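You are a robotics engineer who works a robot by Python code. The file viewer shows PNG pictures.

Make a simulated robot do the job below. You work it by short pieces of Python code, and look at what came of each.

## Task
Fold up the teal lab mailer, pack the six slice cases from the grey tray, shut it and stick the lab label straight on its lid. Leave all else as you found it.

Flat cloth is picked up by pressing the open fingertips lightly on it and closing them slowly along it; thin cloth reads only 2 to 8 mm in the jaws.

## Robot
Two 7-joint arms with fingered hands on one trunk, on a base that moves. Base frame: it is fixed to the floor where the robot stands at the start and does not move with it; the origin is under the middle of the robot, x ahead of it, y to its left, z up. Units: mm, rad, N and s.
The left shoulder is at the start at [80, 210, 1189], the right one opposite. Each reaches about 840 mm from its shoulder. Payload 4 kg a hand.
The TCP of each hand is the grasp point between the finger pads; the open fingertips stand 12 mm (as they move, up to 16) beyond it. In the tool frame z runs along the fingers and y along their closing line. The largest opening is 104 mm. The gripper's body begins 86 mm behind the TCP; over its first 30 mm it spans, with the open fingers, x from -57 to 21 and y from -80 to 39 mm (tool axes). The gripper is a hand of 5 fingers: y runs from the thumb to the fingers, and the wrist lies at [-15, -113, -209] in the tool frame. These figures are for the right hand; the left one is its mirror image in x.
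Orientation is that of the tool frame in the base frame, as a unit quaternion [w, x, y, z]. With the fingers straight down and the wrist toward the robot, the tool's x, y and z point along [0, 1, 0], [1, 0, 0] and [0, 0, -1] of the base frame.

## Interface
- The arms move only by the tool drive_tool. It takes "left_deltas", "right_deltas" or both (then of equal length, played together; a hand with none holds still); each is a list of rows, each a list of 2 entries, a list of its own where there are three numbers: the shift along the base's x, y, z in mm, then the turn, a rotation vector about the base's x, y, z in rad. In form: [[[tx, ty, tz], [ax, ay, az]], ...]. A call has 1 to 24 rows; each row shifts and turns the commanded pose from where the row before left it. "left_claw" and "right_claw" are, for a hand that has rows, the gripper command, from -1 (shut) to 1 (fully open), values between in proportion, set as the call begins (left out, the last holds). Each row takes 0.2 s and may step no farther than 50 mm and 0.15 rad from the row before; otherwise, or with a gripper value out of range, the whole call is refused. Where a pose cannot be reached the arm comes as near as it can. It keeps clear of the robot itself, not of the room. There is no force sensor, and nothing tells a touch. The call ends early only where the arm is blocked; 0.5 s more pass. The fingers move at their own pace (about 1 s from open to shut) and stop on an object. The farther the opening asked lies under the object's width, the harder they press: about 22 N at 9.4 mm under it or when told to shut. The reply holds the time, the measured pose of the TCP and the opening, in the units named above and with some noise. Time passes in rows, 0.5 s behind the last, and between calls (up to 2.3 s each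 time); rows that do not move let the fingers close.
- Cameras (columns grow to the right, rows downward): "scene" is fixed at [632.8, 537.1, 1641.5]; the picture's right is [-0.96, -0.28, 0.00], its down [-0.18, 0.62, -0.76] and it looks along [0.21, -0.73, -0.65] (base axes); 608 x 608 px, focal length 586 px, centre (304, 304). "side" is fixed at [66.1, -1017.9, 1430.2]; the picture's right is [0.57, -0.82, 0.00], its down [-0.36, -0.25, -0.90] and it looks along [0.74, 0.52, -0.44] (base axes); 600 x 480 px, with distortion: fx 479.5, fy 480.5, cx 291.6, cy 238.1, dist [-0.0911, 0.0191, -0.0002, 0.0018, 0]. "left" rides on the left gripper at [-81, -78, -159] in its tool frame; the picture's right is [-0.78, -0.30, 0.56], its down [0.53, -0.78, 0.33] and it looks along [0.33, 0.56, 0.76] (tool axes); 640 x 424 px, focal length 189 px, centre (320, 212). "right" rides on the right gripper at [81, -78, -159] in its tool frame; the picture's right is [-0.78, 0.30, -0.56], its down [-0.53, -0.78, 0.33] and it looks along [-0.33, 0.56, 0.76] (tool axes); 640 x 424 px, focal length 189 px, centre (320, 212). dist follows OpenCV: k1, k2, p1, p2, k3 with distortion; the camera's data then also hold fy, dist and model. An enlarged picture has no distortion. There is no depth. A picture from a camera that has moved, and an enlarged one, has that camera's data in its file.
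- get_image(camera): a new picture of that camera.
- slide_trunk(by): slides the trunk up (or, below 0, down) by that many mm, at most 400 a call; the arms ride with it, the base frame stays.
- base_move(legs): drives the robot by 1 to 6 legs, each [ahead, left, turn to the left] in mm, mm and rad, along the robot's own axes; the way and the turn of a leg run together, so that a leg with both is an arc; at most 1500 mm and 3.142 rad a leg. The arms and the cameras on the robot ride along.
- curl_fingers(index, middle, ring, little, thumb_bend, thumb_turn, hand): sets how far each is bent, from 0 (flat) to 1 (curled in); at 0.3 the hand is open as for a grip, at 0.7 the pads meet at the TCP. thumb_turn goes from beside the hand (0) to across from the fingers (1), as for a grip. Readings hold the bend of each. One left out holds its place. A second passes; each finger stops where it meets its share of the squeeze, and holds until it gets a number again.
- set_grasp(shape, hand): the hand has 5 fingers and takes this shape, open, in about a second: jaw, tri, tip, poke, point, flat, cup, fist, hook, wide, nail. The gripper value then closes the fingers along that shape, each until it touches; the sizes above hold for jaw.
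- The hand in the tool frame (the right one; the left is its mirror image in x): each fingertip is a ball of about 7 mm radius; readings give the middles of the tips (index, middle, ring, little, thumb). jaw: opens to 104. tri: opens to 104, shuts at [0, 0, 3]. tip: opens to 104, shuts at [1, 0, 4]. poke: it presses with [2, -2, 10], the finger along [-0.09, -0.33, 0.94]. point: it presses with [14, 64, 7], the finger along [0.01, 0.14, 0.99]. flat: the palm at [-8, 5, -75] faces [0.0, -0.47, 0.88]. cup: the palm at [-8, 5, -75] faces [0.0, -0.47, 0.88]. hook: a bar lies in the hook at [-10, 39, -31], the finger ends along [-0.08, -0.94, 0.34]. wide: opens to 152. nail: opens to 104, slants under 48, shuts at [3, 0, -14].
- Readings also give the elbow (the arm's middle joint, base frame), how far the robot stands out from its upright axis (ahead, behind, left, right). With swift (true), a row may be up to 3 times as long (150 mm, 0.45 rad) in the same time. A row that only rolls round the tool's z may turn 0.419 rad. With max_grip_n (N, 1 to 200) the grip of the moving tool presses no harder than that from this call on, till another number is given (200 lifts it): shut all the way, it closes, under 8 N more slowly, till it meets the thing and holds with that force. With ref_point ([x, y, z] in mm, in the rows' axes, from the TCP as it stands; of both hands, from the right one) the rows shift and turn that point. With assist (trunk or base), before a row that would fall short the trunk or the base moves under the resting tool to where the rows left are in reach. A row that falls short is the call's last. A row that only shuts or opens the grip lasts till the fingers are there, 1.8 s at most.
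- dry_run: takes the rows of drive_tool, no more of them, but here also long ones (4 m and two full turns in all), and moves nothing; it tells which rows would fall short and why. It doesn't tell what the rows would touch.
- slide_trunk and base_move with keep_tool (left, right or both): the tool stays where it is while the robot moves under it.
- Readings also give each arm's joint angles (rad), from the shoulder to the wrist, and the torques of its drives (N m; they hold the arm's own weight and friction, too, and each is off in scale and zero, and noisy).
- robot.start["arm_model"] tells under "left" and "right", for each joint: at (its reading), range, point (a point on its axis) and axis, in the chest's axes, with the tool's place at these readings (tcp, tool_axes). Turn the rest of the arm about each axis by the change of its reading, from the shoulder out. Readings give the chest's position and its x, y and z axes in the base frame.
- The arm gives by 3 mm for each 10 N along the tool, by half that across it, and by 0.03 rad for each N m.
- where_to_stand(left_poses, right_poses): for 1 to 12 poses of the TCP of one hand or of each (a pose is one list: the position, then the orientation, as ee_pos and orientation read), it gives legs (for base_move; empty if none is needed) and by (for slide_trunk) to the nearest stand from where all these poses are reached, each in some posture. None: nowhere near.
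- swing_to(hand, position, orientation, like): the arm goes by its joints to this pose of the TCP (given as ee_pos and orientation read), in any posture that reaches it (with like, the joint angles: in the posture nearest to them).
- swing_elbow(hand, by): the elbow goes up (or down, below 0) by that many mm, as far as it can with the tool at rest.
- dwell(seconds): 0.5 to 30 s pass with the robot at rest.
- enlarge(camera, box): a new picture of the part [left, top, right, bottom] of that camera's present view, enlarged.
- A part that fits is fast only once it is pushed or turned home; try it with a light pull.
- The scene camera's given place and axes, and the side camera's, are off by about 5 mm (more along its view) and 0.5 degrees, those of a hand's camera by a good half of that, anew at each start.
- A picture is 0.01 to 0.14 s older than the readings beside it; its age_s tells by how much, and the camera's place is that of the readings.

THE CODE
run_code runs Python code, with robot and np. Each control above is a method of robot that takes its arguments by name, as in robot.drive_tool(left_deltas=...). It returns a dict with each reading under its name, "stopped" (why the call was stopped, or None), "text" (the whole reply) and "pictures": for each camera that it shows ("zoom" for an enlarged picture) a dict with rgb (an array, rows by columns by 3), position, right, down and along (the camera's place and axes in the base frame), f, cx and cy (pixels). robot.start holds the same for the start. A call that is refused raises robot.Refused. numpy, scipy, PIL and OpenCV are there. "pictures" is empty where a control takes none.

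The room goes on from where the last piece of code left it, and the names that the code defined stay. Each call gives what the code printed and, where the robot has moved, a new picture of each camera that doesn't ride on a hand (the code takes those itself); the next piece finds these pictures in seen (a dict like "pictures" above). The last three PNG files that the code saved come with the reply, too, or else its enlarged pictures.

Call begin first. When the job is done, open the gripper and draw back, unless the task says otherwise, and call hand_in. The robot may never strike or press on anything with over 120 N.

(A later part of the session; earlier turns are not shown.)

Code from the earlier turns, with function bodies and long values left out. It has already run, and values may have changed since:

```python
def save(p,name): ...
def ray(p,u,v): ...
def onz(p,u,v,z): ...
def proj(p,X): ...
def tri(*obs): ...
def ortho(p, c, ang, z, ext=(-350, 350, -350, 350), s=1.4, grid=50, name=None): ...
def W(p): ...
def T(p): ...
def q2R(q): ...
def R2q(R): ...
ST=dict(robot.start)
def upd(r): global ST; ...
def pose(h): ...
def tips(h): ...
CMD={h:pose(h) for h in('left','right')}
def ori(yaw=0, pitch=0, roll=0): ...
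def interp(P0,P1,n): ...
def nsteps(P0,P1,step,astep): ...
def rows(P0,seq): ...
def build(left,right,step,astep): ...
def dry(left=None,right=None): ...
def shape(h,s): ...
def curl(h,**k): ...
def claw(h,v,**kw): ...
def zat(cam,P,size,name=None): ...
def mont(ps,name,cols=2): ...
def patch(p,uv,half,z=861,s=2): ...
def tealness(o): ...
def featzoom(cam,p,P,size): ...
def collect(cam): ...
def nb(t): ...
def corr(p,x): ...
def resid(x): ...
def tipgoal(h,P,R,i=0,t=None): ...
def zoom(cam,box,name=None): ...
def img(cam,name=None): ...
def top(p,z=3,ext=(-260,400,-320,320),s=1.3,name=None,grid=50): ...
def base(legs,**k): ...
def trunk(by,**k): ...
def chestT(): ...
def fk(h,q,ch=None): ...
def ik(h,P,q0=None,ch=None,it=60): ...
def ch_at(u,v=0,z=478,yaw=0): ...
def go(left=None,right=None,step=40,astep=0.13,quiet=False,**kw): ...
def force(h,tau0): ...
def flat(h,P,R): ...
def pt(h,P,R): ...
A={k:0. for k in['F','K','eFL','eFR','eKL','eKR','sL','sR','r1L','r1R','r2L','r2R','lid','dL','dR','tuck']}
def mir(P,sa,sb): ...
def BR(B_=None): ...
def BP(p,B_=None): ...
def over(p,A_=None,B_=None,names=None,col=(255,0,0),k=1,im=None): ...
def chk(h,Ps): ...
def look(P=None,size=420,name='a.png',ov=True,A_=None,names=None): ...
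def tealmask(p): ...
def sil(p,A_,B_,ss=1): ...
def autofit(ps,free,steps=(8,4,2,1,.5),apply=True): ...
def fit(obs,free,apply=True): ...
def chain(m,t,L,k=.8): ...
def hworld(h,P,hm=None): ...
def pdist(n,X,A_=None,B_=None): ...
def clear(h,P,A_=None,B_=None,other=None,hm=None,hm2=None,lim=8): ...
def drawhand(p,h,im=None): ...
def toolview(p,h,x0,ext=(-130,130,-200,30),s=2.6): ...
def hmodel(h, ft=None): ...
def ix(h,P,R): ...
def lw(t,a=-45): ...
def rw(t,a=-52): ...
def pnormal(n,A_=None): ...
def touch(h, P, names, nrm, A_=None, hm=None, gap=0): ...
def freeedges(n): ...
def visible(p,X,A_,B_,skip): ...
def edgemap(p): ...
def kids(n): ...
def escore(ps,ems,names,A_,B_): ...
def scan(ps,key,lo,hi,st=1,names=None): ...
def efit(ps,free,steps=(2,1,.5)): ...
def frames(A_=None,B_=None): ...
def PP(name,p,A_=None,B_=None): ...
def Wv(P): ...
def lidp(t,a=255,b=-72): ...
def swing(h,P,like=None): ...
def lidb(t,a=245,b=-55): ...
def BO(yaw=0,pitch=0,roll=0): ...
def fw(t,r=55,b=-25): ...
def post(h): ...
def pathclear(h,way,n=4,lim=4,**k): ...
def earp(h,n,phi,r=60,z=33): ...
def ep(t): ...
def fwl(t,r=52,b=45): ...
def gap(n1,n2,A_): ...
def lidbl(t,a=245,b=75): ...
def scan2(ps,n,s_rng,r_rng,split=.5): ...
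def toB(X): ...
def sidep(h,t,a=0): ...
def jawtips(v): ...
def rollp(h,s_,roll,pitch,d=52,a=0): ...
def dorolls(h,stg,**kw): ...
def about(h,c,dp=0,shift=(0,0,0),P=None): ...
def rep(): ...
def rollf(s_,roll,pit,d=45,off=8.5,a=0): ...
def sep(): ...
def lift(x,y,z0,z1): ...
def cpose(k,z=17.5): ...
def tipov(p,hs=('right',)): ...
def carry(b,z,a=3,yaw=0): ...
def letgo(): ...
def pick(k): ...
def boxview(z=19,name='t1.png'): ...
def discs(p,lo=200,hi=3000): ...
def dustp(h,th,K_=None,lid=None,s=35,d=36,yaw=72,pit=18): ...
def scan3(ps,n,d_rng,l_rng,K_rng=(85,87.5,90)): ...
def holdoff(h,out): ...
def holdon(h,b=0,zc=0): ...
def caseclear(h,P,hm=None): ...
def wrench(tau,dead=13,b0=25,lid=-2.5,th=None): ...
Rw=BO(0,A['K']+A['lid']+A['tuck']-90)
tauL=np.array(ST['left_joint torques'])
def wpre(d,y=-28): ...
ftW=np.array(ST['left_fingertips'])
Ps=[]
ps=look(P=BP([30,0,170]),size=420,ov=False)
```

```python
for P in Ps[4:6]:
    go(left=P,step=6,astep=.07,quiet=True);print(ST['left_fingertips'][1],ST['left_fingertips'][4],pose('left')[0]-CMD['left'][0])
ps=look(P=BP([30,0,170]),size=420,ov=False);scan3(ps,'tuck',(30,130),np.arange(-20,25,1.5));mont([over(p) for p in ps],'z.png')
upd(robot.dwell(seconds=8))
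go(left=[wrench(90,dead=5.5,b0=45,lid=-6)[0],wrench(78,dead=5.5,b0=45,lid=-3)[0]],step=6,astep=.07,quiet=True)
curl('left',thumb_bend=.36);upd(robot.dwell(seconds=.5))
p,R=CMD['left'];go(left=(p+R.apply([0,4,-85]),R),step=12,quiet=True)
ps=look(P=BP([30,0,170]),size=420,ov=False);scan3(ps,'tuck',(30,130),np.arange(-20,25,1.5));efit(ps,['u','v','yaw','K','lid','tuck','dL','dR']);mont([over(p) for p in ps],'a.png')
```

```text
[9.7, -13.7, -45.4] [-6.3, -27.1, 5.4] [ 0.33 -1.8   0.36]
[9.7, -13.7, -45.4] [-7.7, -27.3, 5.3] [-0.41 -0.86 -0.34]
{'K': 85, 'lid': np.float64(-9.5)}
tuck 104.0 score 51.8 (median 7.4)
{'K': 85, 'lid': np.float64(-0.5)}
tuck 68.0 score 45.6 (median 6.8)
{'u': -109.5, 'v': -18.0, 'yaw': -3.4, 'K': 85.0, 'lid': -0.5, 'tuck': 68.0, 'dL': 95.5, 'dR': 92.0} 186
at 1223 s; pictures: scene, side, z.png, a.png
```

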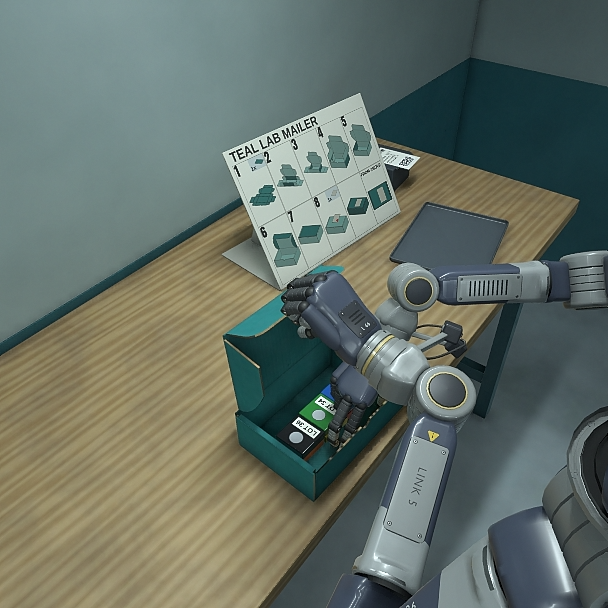

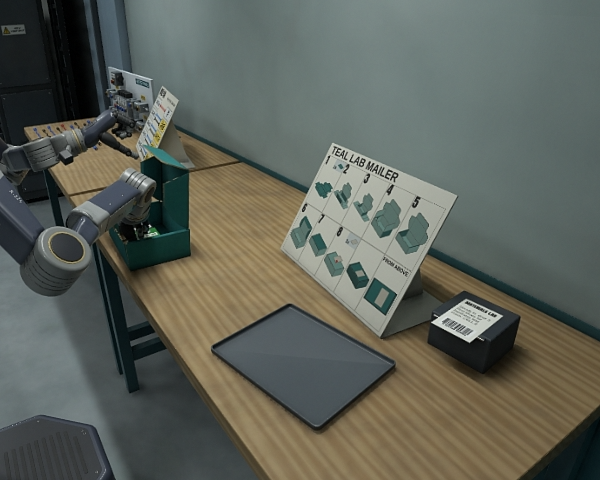

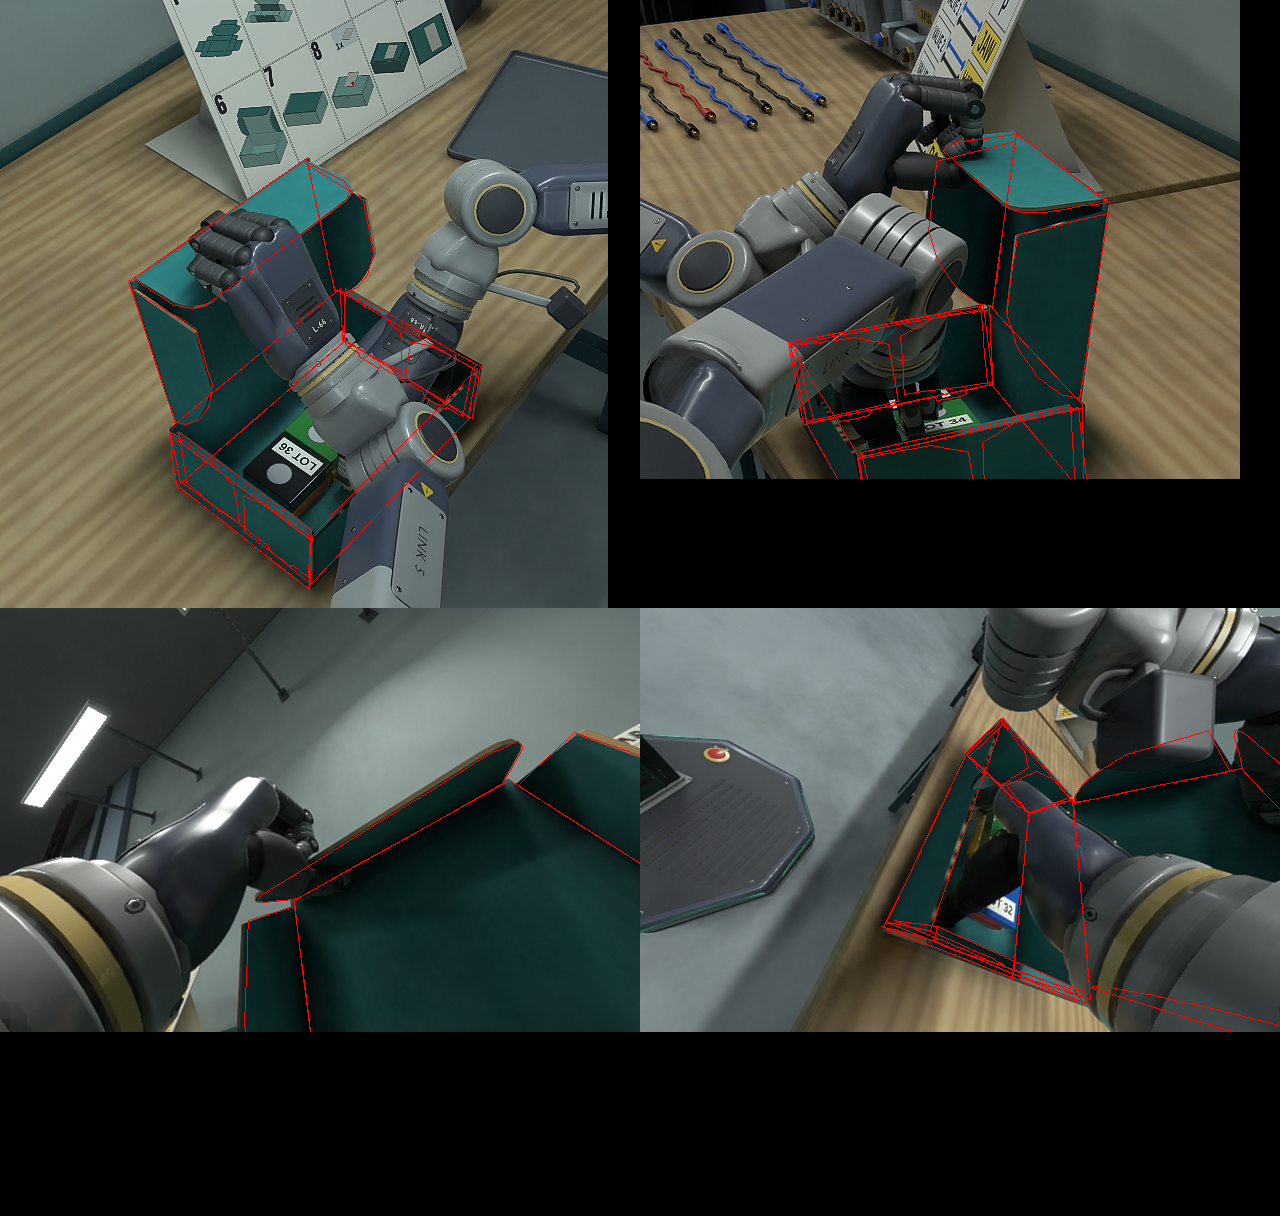

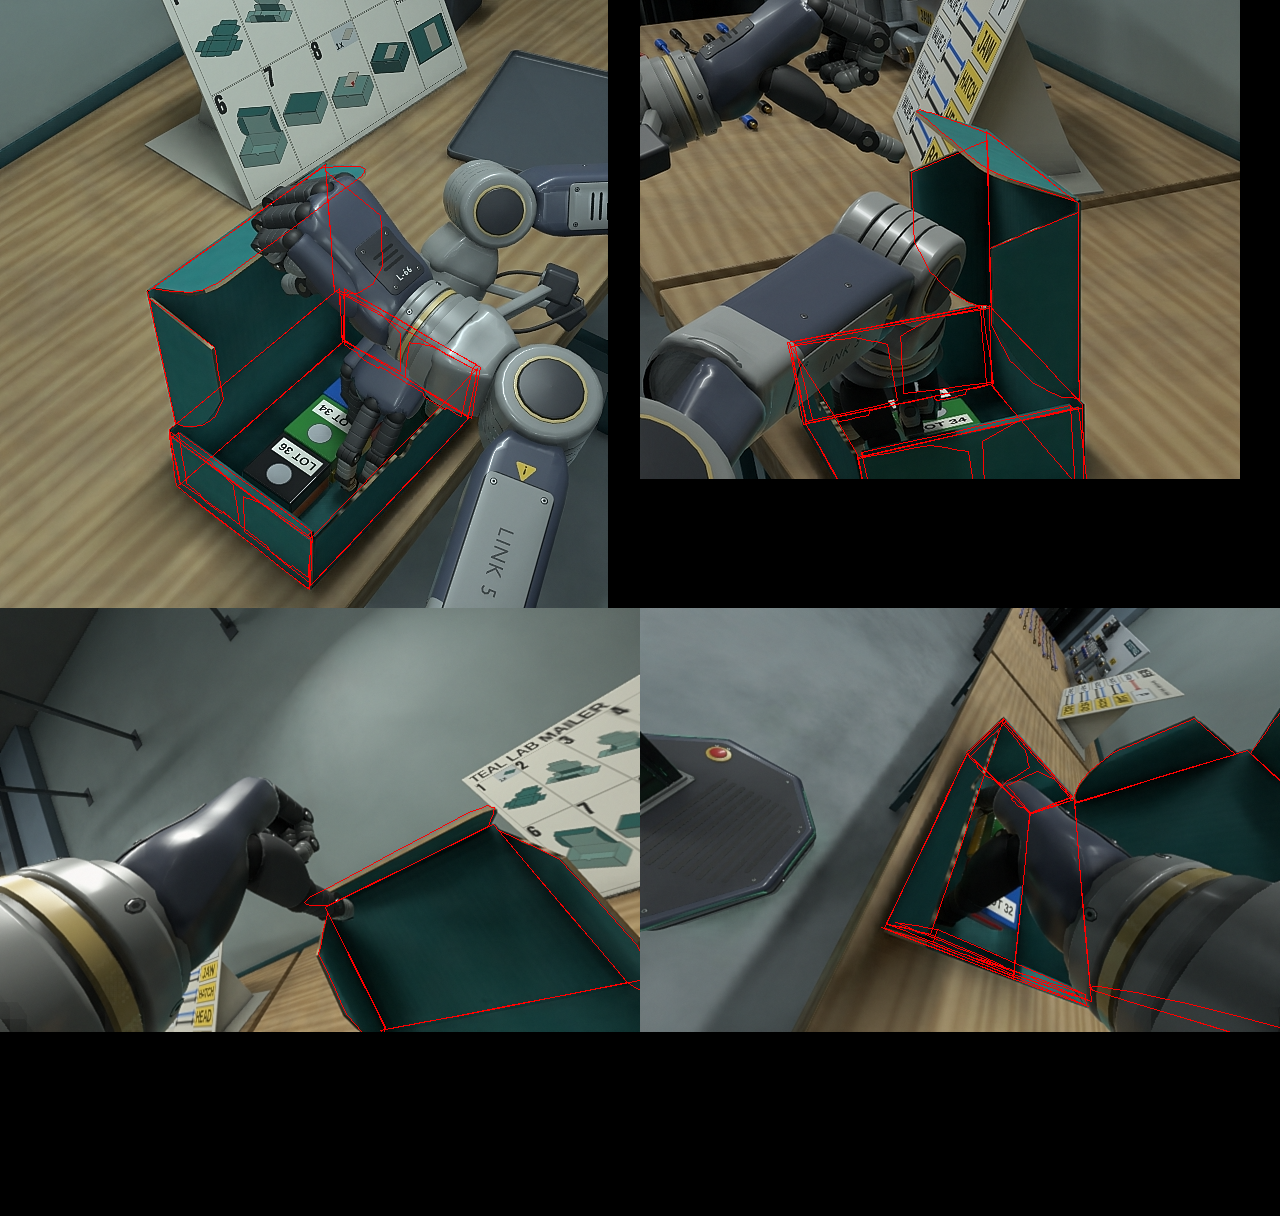

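```python
def jawlid(phi,tau,s,d=42,b0=45,K_=89,h='right'):
    A_={'K':K_,'lid':phi+90-K_,'tuck':tau}
    F_=toB(PP('lid',[148+s,b0,-8.5],A_));T_=toB(PP('tuck',[296+d,b0,-8.8],A_));D=(F_-T_)[[0,2]]
    vs=np.arange(-1,1.001,.01);e=[abs(np.linalg.norm((jawtips(v)[1]-jawtips(v)[4])[1:])-np.linalg.norm(D)) for v in vs];v=float(np.clip(vs[np.argmin(e)],-1,1))
    t=jawtips(v);w=t[1]-t[4];pit=np.degrees(np.arctan2(D[1],D[0])+np.arctan2(w[2],w[1]))
    return tipgoal(h,BP(T_),BO(0,pit),t=t[4]),v,A_,pit
SL=[(-5.5,68,133,42,85),(-3,78,133,42,86),(3,85,131,42,88),(12,88,127,42),(22,90,121,42),(32,92,114,42),(42,96,107,42),(50,102,101,42),(56,108,97,42),(62,110,95,42),(66,110,95,42),(70,109,95,40)]
def JL(st): return jawlid(st[0],st[1],st[2],st[3],K_=st[4] if len(st)>4 else 89)
ftI=np.array([[12.4,96.5,-24.8],[-10.4,-6.4,-56.9],[-25.2,-10.3,-59.4],[-37.7,-10.5,-65.7],[18.2,30.6,-26.4]]);hmI=hmodel('left',ftI)
for yaw in (-78,-84,-90):
  for pit in (10,18):
    PB=ix('left',BP([91,68,38]),BO(yaw,pit));q,e,a=ik('left',PB,q0=[0.7,1.02,-1.05,0.72,1.8,-1.36,-1.56]);print(yaw,pit,round(e),q.round(2),clear('left',PB,hm=hmI,lim=6,other=(BP([0,-400,200]),BO(0))))
PB=ix('left',BP([91,68,38]),BO(-86,10))
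q=np.array([0.04,1.27,-0.93,1.14,0.64,-1.65,0.75])
for st in SL:
    P,v,A_,pit=JL(st);q,e,a=ik('right',P,q);tip=toB(PP('tuck',[361,0,-1.5],A_))
    print(st,round(v,2),round(pit),tip[[0,2]].round(0),round(e),q.round(2),clear('right',P,A_,hm=hmodel('right',jawtips(v)),other=PB,hm2=hmI,lim=4))
```

```text
-78 10 0 [ 0.54  0.98 -1.13  0.68  1.72 -1.25 -1.56] K:ix1 -7, lid:ix1 -1, eKL:ix1 -6, sL:ix1 -5, r1L:ix1 -0, r2L:ix1 1, dL:ix1 1
-78 18 0 [ 0.49  0.94 -1.05  0.53  1.83 -1.29 -1.75] K:ix1 -7, eKL:ix1 -7, sL:ix1 -4, r1L:ix1 5, r2L:ix1 1
-84 10 0 [ 0.41  1.05 -1.1   0.46  1.78 -1.34 -1.73] K:ix1 -3, lid:ix1 1, eKL:ix1 -3, sL:ix1 1, r1L:ix1 5, r2L:ix1 5, dL:ix1 3
-84 18 0 [ 0.33  1.05 -1.01  0.23  1.89 -1.41 -1.93] K:ix1 -2, eKL:ix1 -2, sL:ix1 1, r2L:ix1 6
-90 10 0 [ 0.23  1.15 -1.06  0.11  1.83 -1.45 -1.95] K:ix2 2, lid:ix1 5, eKL:ix1 2, dL:ix1 5
-90 18 7 [ 0.23  1.12 -1.    0.05  1.9  -1.47 -2.05] K:ix2 2, eKL:ix1 2, sL:thT 5
(-5.5, 68, 133, 42, 85) -0.15 -46 [ 39. 252.] 8 [-0.38  1.63 -0.81  0.05  0.88 -1.76  0.49] lid:miT 0, tuck:thT -0
(-3, 78, 133, 42, 86) -0.17 -36 [ 26. 239.] 0 [-0.26  1.5  -0.83  0.48  0.85 -1.81  0.67] lid:miT 0, tuck:thT -0
(3, 85, 131, 42, 88) -0.18 -26 [  6. 225.] 0 [-0.15  1.37 -0.87  0.9   0.79 -1.84  0.86] lid:miT -0, tuck:thT -0
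(12, 88, 127, 42) -0.15 -19 [-18. 208.] 0 [-0.09  1.27 -0.92  1.19  0.71 -1.85  0.99] lid:miT -0, tuck:thT -0
(22, 90, 121, 42) -0.1 -12 [-39. 188.] 0 [-0.05  1.19 -0.99  1.39  0.61 -1.85  1.1 ] lid:miT -0, tuck:thT -0
(32, 92, 114, 42) -0.03 -6 [-56. 164.] 0 [-0.02  1.12 -1.08  1.55  0.5  -1.84  1.19] lid:miT 0, tuck:thT -0
(42, 96, 107, 42) 0.02 2 [-66. 136.] 0 [ 0.01  1.04 -1.2   1.67  0.34 -1.82  1.29] lid:miT -0, tuck:thT -0
(50, 102, 101, 42) 0.04 9 [-68. 112.] 0 [ 0.04  0.98 -1.33  1.74  0.17 -1.79  1.38] lid:miT -0, tuck:thT -0
(56, 108, 97, 42) 0.04 15 [-65.  94.] 0 [ 0.05  0.93 -1.45  1.76  0.02 -1.76  1.45] lid:miT 0, tuck:thT -0
(62, 110, 95, 42) 0.04 21 [-64.  79.] 0 [ 0.06  0.9  -1.55  1.76 -0.11 -1.75  1.53] lid:miT 0, tuck:thT -0
(66, 110, 95, 42) 0.04 25 [-64.  69.] 0 [ 0.07  0.87 -1.63  1.75 -0.21 -1.75  1.58] lid:miT 0, tuck:thT -0
(70, 109, 95, 40) 0.03 27 [-64.  59.] 0 [ 0.07  0.86 -1.67  1.74 -0.26 -1.75  1.62] F:thT 3, lid:miT -0, tuck:thT -0
at 1223 s; pictures: none, as the robot has not moved
```

```python
p,R=CMD['left']
go(left=[(p+[-25,60,20],R),(BP([-20,300,230]),BO(-40,15))],step=30,quiet=True)
shape('left','point');upd(robot.dwell(seconds=1.5));curl('left',index=0);curl('left',index=0)
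go(right=(CMD['right'][0]+[0,0,25],None),step=10,quiet=True)
go(right=[(BP([-52,-36,125]),None),(BP([-70,-240,220]),BO(40,0))],step=30,quiet=True)
shape('right','jaw');claw('right',.5,max_grip_n=200)
base([[28,0,0]]);trunk(-25)
ps=look(P=BP([30,0,130]),size=450,ov=False);efit(ps,['u','v','yaw','K','lid','tuck','dL','dR']);print(ST['left_fingertips'])
PB=ix('left',BP([91.5,66,36]),BO(-90,12));way=[(PB[0]+[0,120,70],BO(-80,12)),(PB[0]+[12,70,0],PB[1]),(PB[0]+[8,0,0],PB[1]),PB]
pathclear('left',way,lim=3);r=dry(left=way)
if 'short' not in r['text']:
    go(left=way,step=22);print(toB(tips('left')))
ps=look(P=BP([30,40,110]),size=450,ov=True)
```

```text
robot [-569.76  -24.75] -0.3222309826807102
chest z 1246.4
{'u': -110.0, 'v': -18.0, 'yaw': -3.3, 'K': 85.0, 'lid': -0.5, 'tuck': 67.5, 'dL': 95.0, 'dR': 93.5} 343
[[-12.1, 98.8, -26.1], [10.6, -6.6, -57.6], [25.7, -9.4, -63.1], [37.3, -9.4, -66.3], [-16.8, 30.9, -26.5]]
path: ['[3] K:ix2 3']
every row is in reach
left fingertips at the last pose, as now bent (base frame): [[880.0, -27.0, 899.0], [944.0, 64.0, 907.0], [960.0, 61.0, 912.0], [971.0, 57.0, 915.0], [902.0, 35.0, 885.0]]
left at [  0.13 129.98  -7.5 ] err [-2.1  -0.51  0.91] aerr [-0.2 -0.   0.1] w 52.7
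[[ 89.53  62.99  38.9 ]
 [111.96 172.73  47.41]
 [127.05 176.66  52.2 ]
 [138.65 177.37  55.33]
 [ 84.68 129.43  24.93]]
at 1249 s; pictures: scene, side, a.png
```

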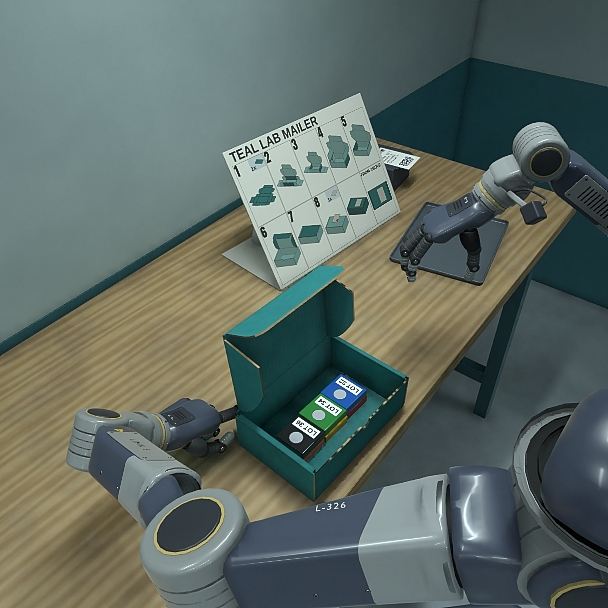

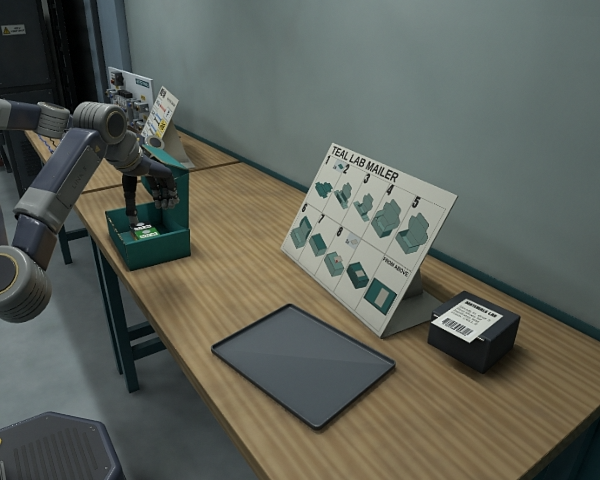

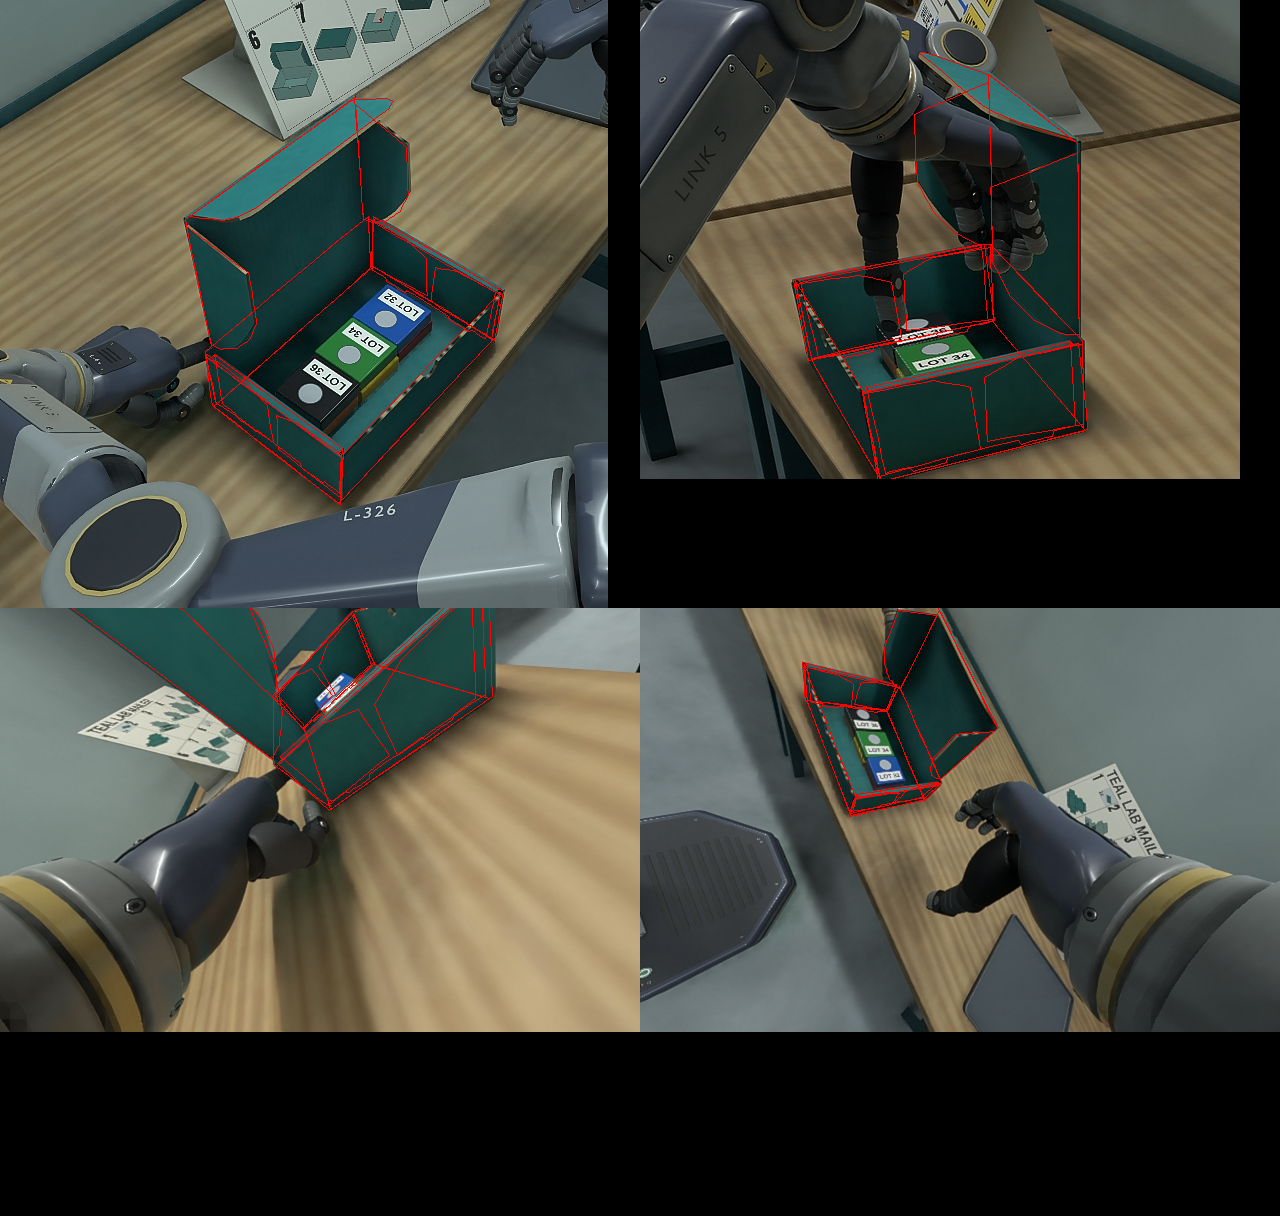

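```python
def JL(st): return jawlid(st[0],st[1],st[2],st[3],b0=62,K_=st[4] if len(st)>4 else 89)
P1,v1,A1,pit=JL((-5.5,72,131,42,85));print(pit,v1)
pre=(P1[0]+P1[1].apply([0,0,-45]),P1[1])
way=[(BP([-20,-150,310]),BO(15,-10)),(BP([50,30,310]),BO(0,-25)),pre]
hmJ=hmodel('right',jawtips(.2));pathclear('right',way,hm=hmJ,lim=8)
r=dry(right=way+[JL(st)[0] for st in SL[1:]])
if 'short' not in r['text']:
    go(right=way,right_claw=.2,step=30)
    go(right=(P1[0]+P1[1].apply([0,0,-4]),P1[1]),step=10);print(toB(tips('right')))
    ps=look(P=BP([60,40,180]),size=400,ov=True)
```

```text
-44.10636744691651 -0.13999999999999924
path: clear
right hand would fall short: row 3 (row 3: joint 4 at its end (1 is at the shoulder); short by 17.0 mm and 0.07 rad; another posture of the arm reaches the last pose; with assist the robot looks for a place from which the rows are in reach)
right fingertips at the last pose, as now bent (base frame): [[800.0, 13.0, 981.0], [794.0, -3.0, 982.0], [784.0, -16.0, 985.0], [771.0, -26.0, 996.0], [721.0, 42.0, 940.0]]
at 1249 s; pictures: scene, side
```

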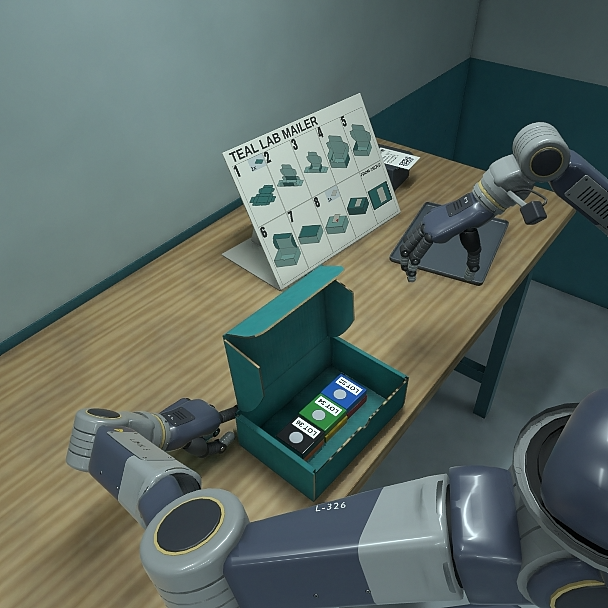

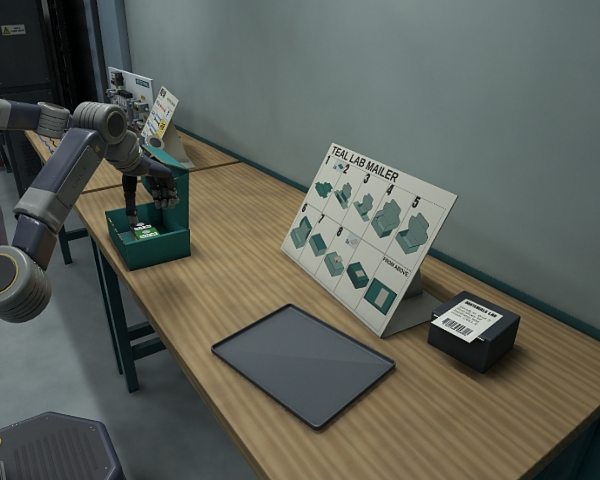

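```python
Tt=PP('tuck',[296+42,62,-11]);R0=BO(0,-32);Pa=tipgoal('right',Tt,R0,t=jawtips(.1)[4])
way=[(BP([-20,-150,310]),BO(15,-10)),(Pa[0]+[-10,-30,55],BO(0,-24)),(Pa[0]+[0,0,25],BO(0,-29)),Pa]
hmJ=hmodel('right',jawtips(.1));pathclear('right',way,hm=hmJ,lim=6)
r=dry(right=way+[JL(st)[0] for st in SL[1:]])
if 'short' not in r['text']:
    go(right=way[:3],right_claw=.1,step=30,quiet=True)
    go(right=Pa,step=10);print(toB(tips('right')))
    ps=look(P=BP([60,40,180]),size=400,ov=True)
```

```text
path: ['[3] tuck:thT 2']
every row is in reach
right fingertips at the last pose, as now bent (base frame): [[800.0, 13.0, 981.0], [794.0, -3.0, 982.0], [784.0, -16.0, 985.0], [771.0, -27.0, 996.0], [721.0, 42.0, 940.0]]
right at [ -8.35  38.46 232.5 ] err [ 0.77  0.01 -0.16] aerr [-0.3  0.1  0. ] w 56.4
[[125.92  68.01 209.8 ]
 [125.55  51.31 210.23]
 [129.87  35.32 212.68]
 [133.31  19.97 222.75]
 [ 66.52  61.9  249.32]]
at 1254 s; pictures: scene, side, a.png
```

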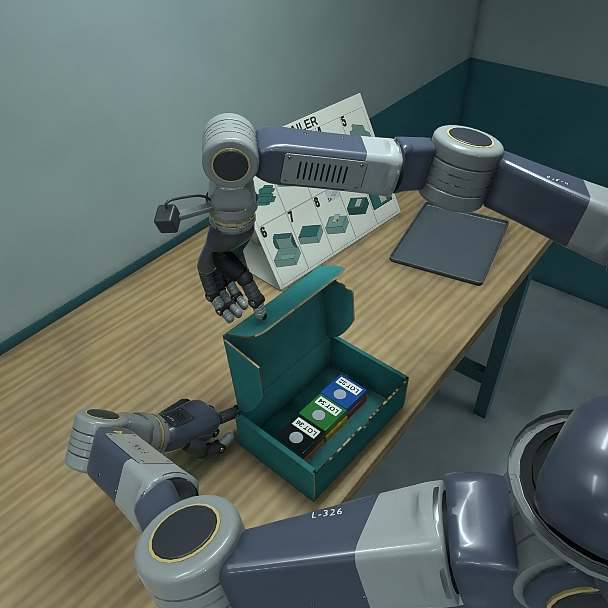

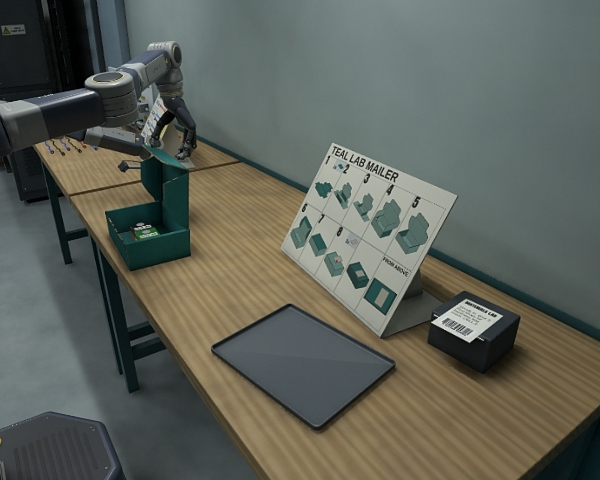

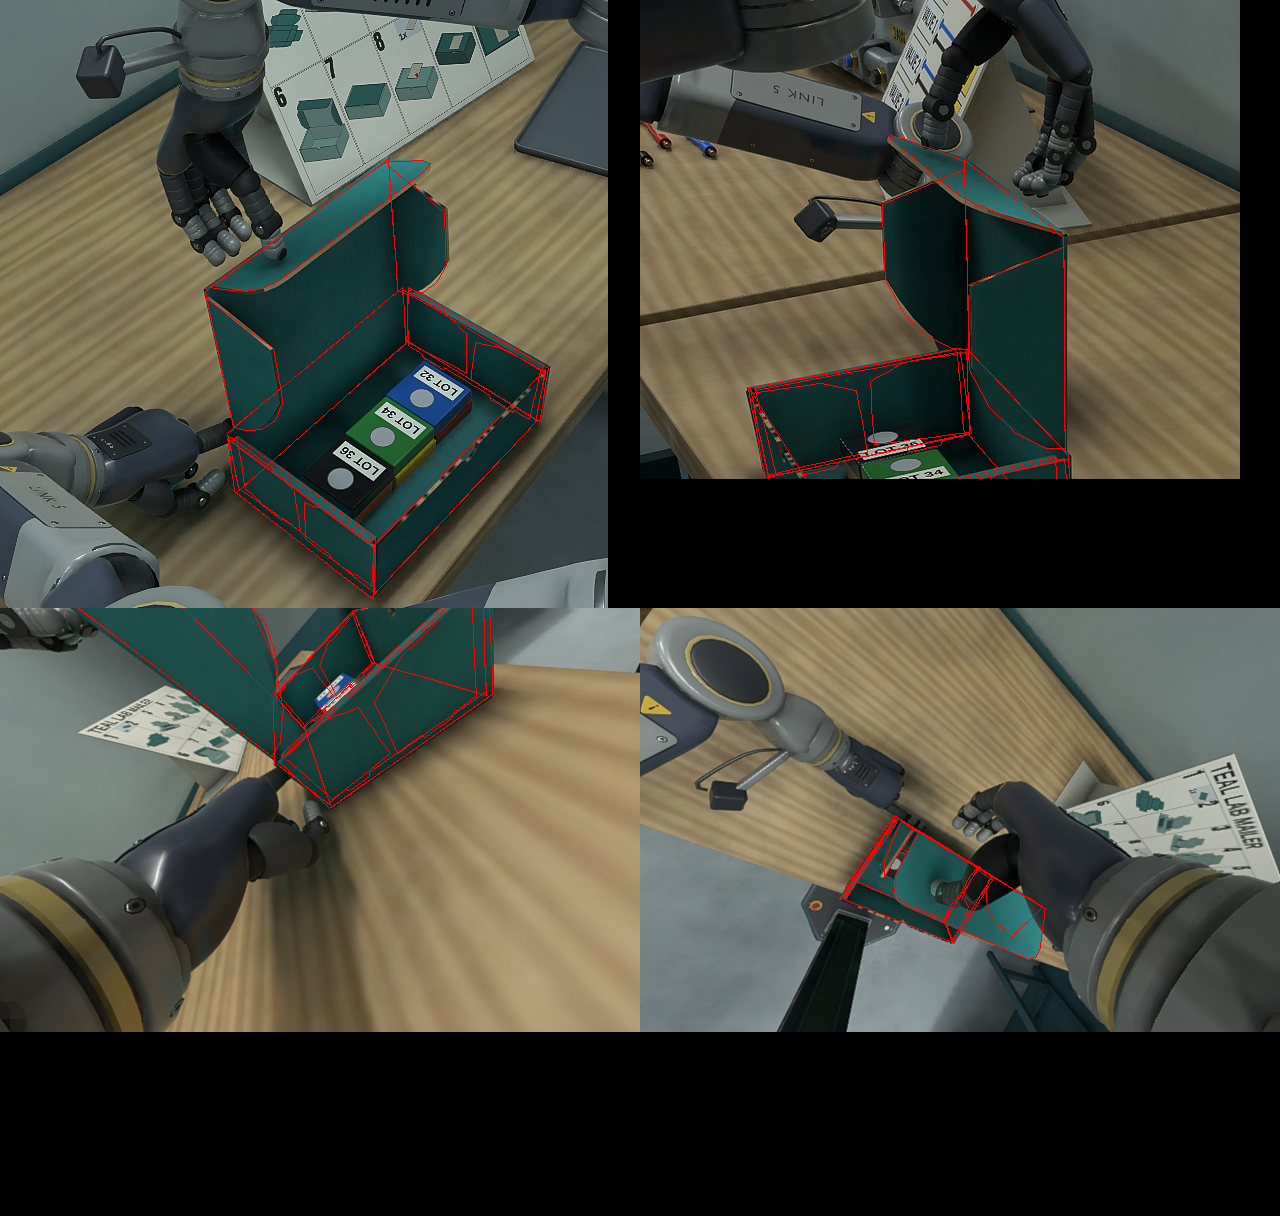

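```python
vlast=.1
def dolid(sts,step=6):
    global vlast
    for st in sts:
        P,v,A_,pit=JL(st);kw={}
        if abs(v-vlast)>=.062: kw['right_claw']=v;vlast=v
        go(right=P,step=step,astep=.06,quiet=True,**kw);print(st,'w',ST['right_gripper_width'],'mi',toB(tips('right')[1]),'th',toB(tips('right')[4]),'stop',toB(tips('left')[0]))
    A.update(A_)
def fitlid(size=400,name='a.png'):
    ps=look(P=BP([0,10,110]),size=size,ov=False);scan3(ps,'tuck',(50,135),np.arange(A['lid']-15,A['lid']+15.1,1.5));efit(ps,['u','v','yaw','K','lid','tuck','dL','dR']);mont([over(p) for p in ps],name);return ps
dolid(SL[1:5]);ps=fitlid()
```

```text
(-3, 78, 133, 42, 86) w 42.4 mi [ 97.97  50.14 205.12] th [ 49.69  61.85 242.62] stop [90.66 65.98 36.37]
(3, 85, 131, 42, 88) w 42.5 mi [ 82.49  50.44 203.73] th [ 29.23  61.71 231.36] stop [90.64 65.99 36.41]
(12, 88, 127, 42) w 43.0 mi [ 58.56  49.31 200.08] th [  2.36  61.47 219.34] stop [90.63 65.77 36.51]
(22, 90, 121, 42) w 48.0 mi [ 39.52  49.13 191.12] th [-21.5   60.04 205.51] stop [90.61 65.85 36.37]
{'K': 90, 'lid': np.float64(20.0)}
tuck 89.0 score 41.6 (median 7.4)
{'u': -110.0, 'v': -18.0, 'yaw': -3.3, 'K': 90.0, 'lid': 20.0, 'tuck': 89.0, 'dL': 97.0, 'dR': 91.5} 218
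at 1259 s; pictures: scene, side, a.png
```

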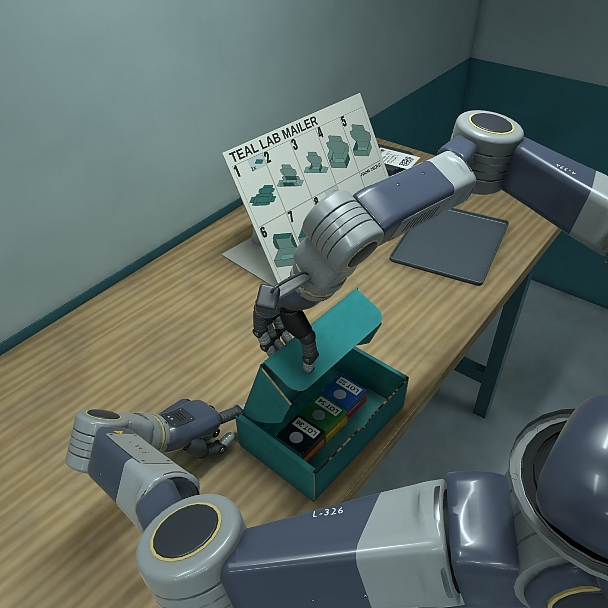

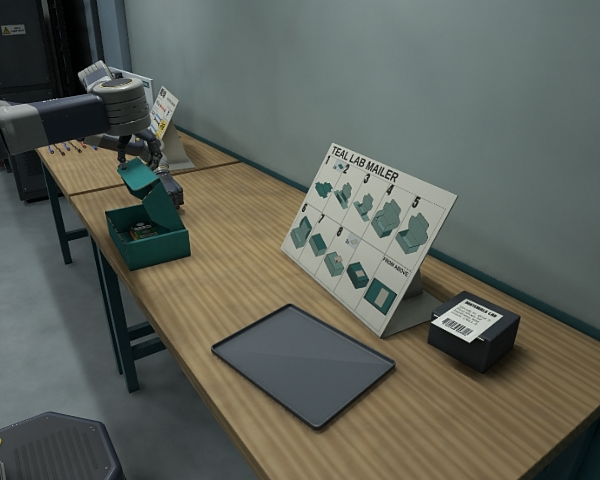

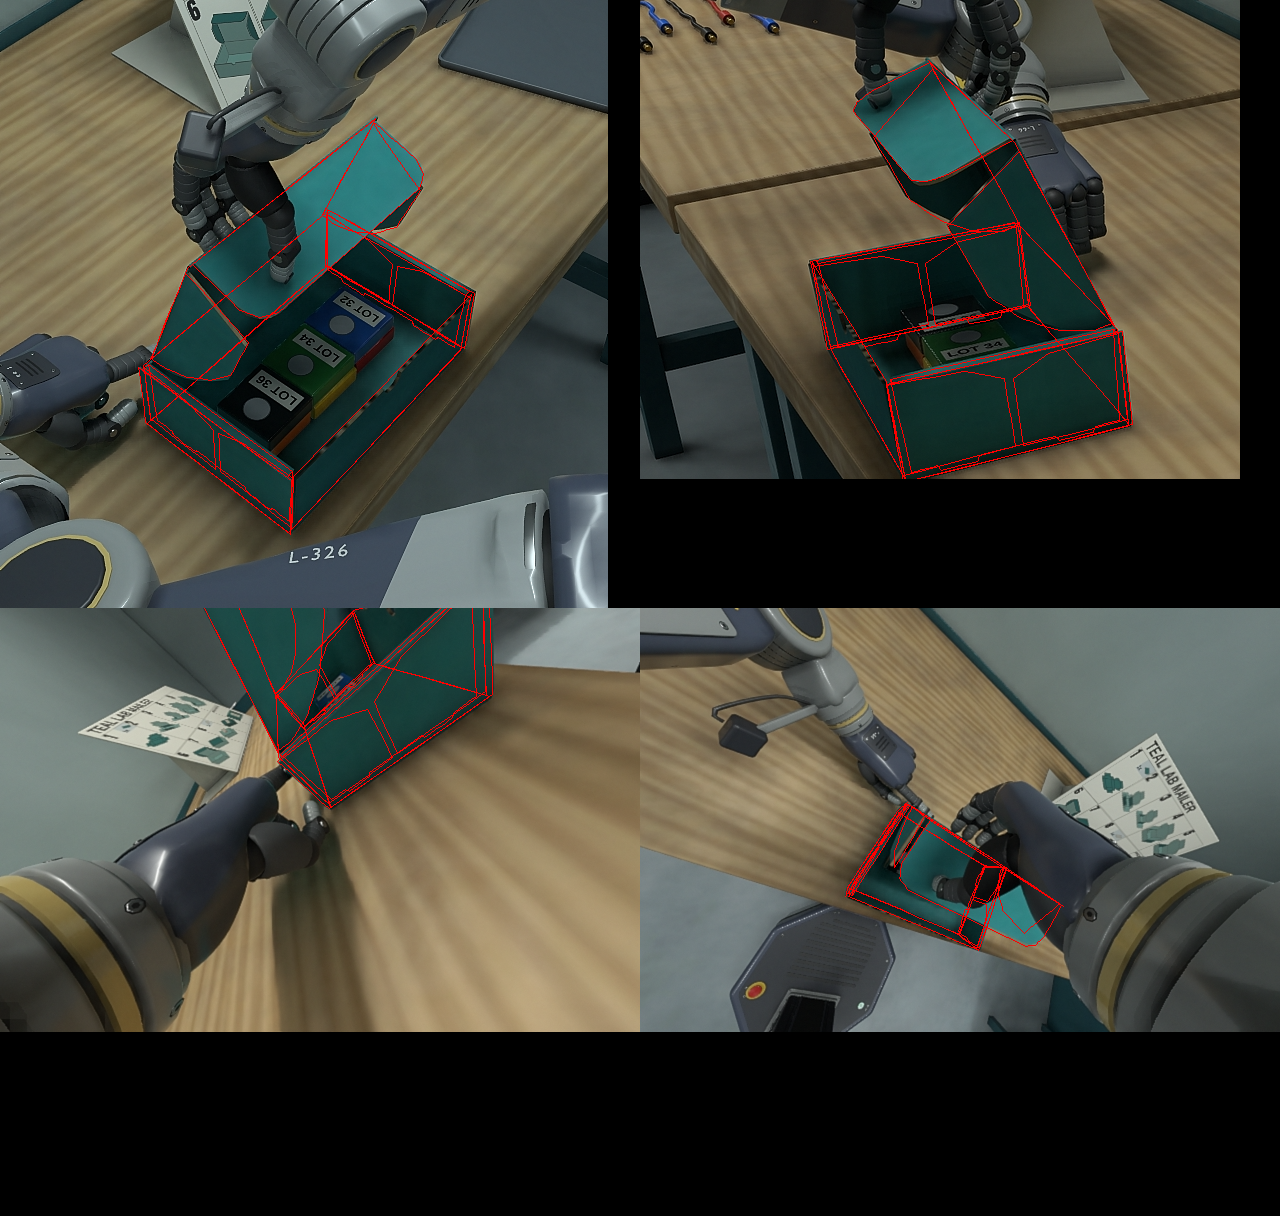

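```python
go(left=(CMD['left'][0]+BP([-4,0,0])-BP([0,0,0]),None),quiet=True)
def JL(st): return jawlid(st[0],st[1],st[2],st[3],b0=62,K_=90)
dolid(SL[5:7]);ps=fitlid()
```

```text
(32, 92, 114, 42) w 51.7 mi [ 23.9   51.76 175.44] th [-42.77  61.94 182.94] stop [88.32 64.83 35.51]
(42, 96, 107, 42) w 51.4 mi [ 10.77  51.09 160.89] th [-55.54  61.64 160.11] stop [88.   64.8  35.71]
{'K': 90, 'lid': np.float64(42.0)}
tuck 103.0 score 26.6 (median 8.8)
{'u': -110.0, 'v': -17.5, 'yaw': -3.3, 'K': 90.0, 'lid': 42.0, 'tuck': 103.5, 'dL': 95.5, 'dR': 100.5} 188
at 1264 s; pictures: scene, side, a.png
```

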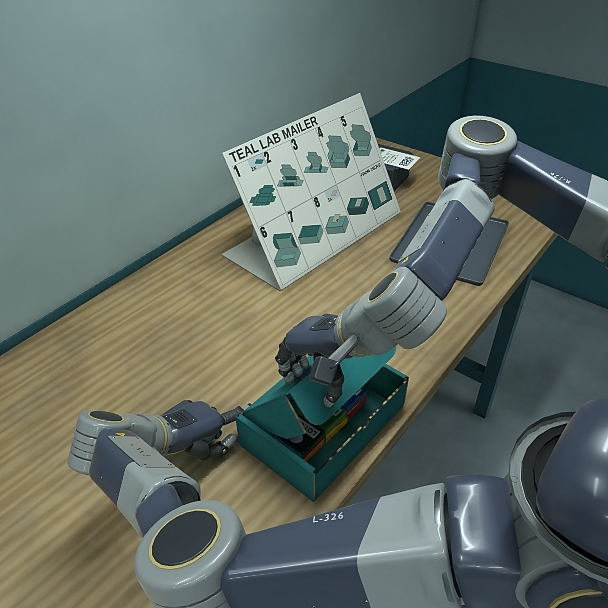

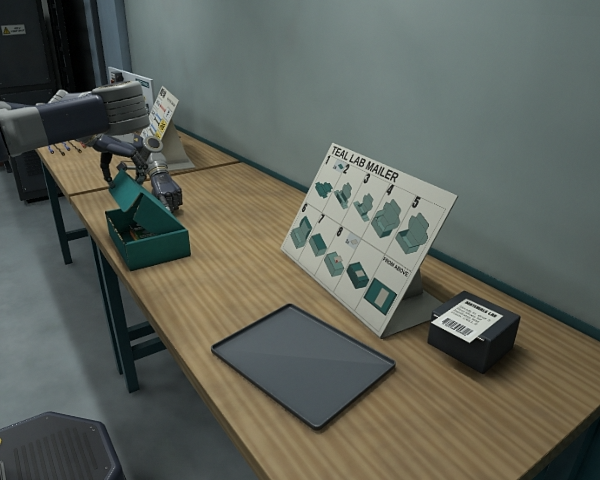

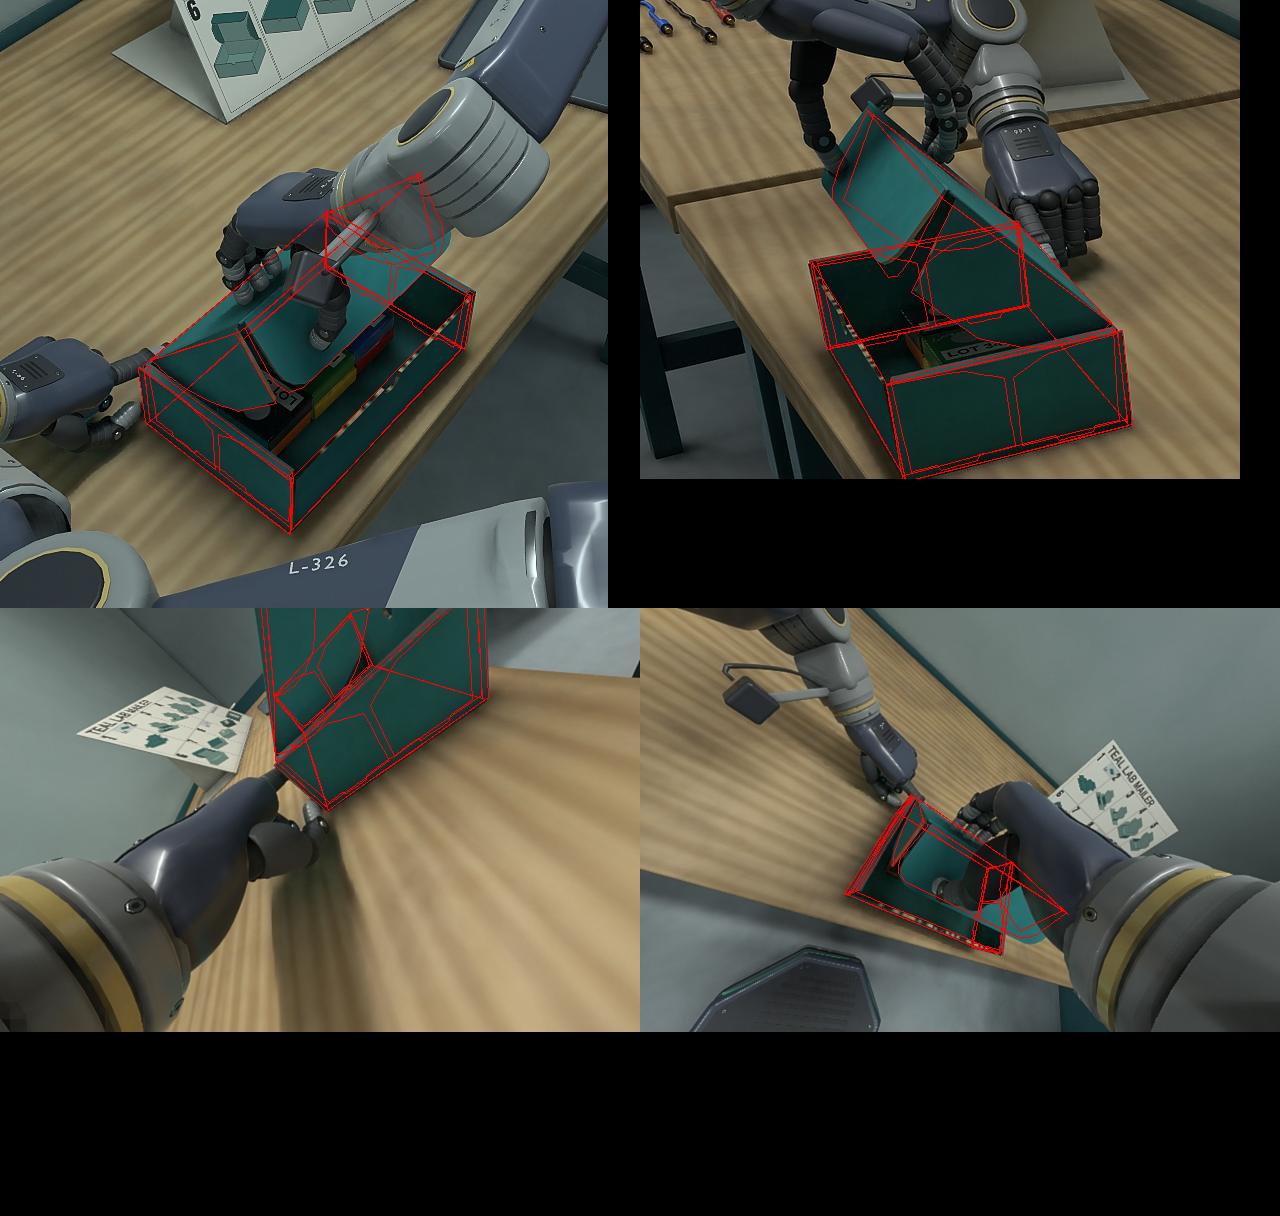

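```python
A.update(dL=95,dR=93)
def fitlid(size=400,name='a.png',ov=True):
    ps=look(P=BP([-10,10,90]),size=size,ov=False);ems=[edgemap(p) for p in ps];best=None
    for l_ in np.arange(A['lid']-8,A['lid']+6.1,1):
        for t_ in np.arange(A['tuck']-20,A['tuck']+12.1,2):
            c_=escore(ps,ems,['lid','tuck'],{'lid':l_,'tuck':t_},None)
            if best is None or c_>best[0]: best=(c_,l_,t_)
    A.update(lid=float(best[1]),tuck=float(best[2]));print(best,'tip',toB(PP('tuck',[361,0,-1.5])));mont([over(p,names=['lid','tuck','F']) if ov else p for p in ps],name);return ps
dolid(SL[7:9]+[(60,110,96,42)]);ps=fitlid(330)
```

```text
(50, 102, 101, 42) w 54.0 mi [  4.67  49.18 146.84] th [-64.59  60.41 137.15] stop [88.08 64.43 35.71]
(56, 108, 97, 42) w 54.0 mi [ -0.35  49.1  136.93] th [-68.64  61.01 120.18] stop [87.99 64.39 35.61]
(60, 110, 96, 42) w 54.8 mi [ -3.49  50.97 130.38] th [-69.35  61.49 108.99] stop [88.17 64.47 35.61]
(np.float32(46.314377), np.float64(66.0), np.float64(100.0)) tip [-76.39  -0.    70.99]
at 1267 s; pictures: scene, side, a.png
```

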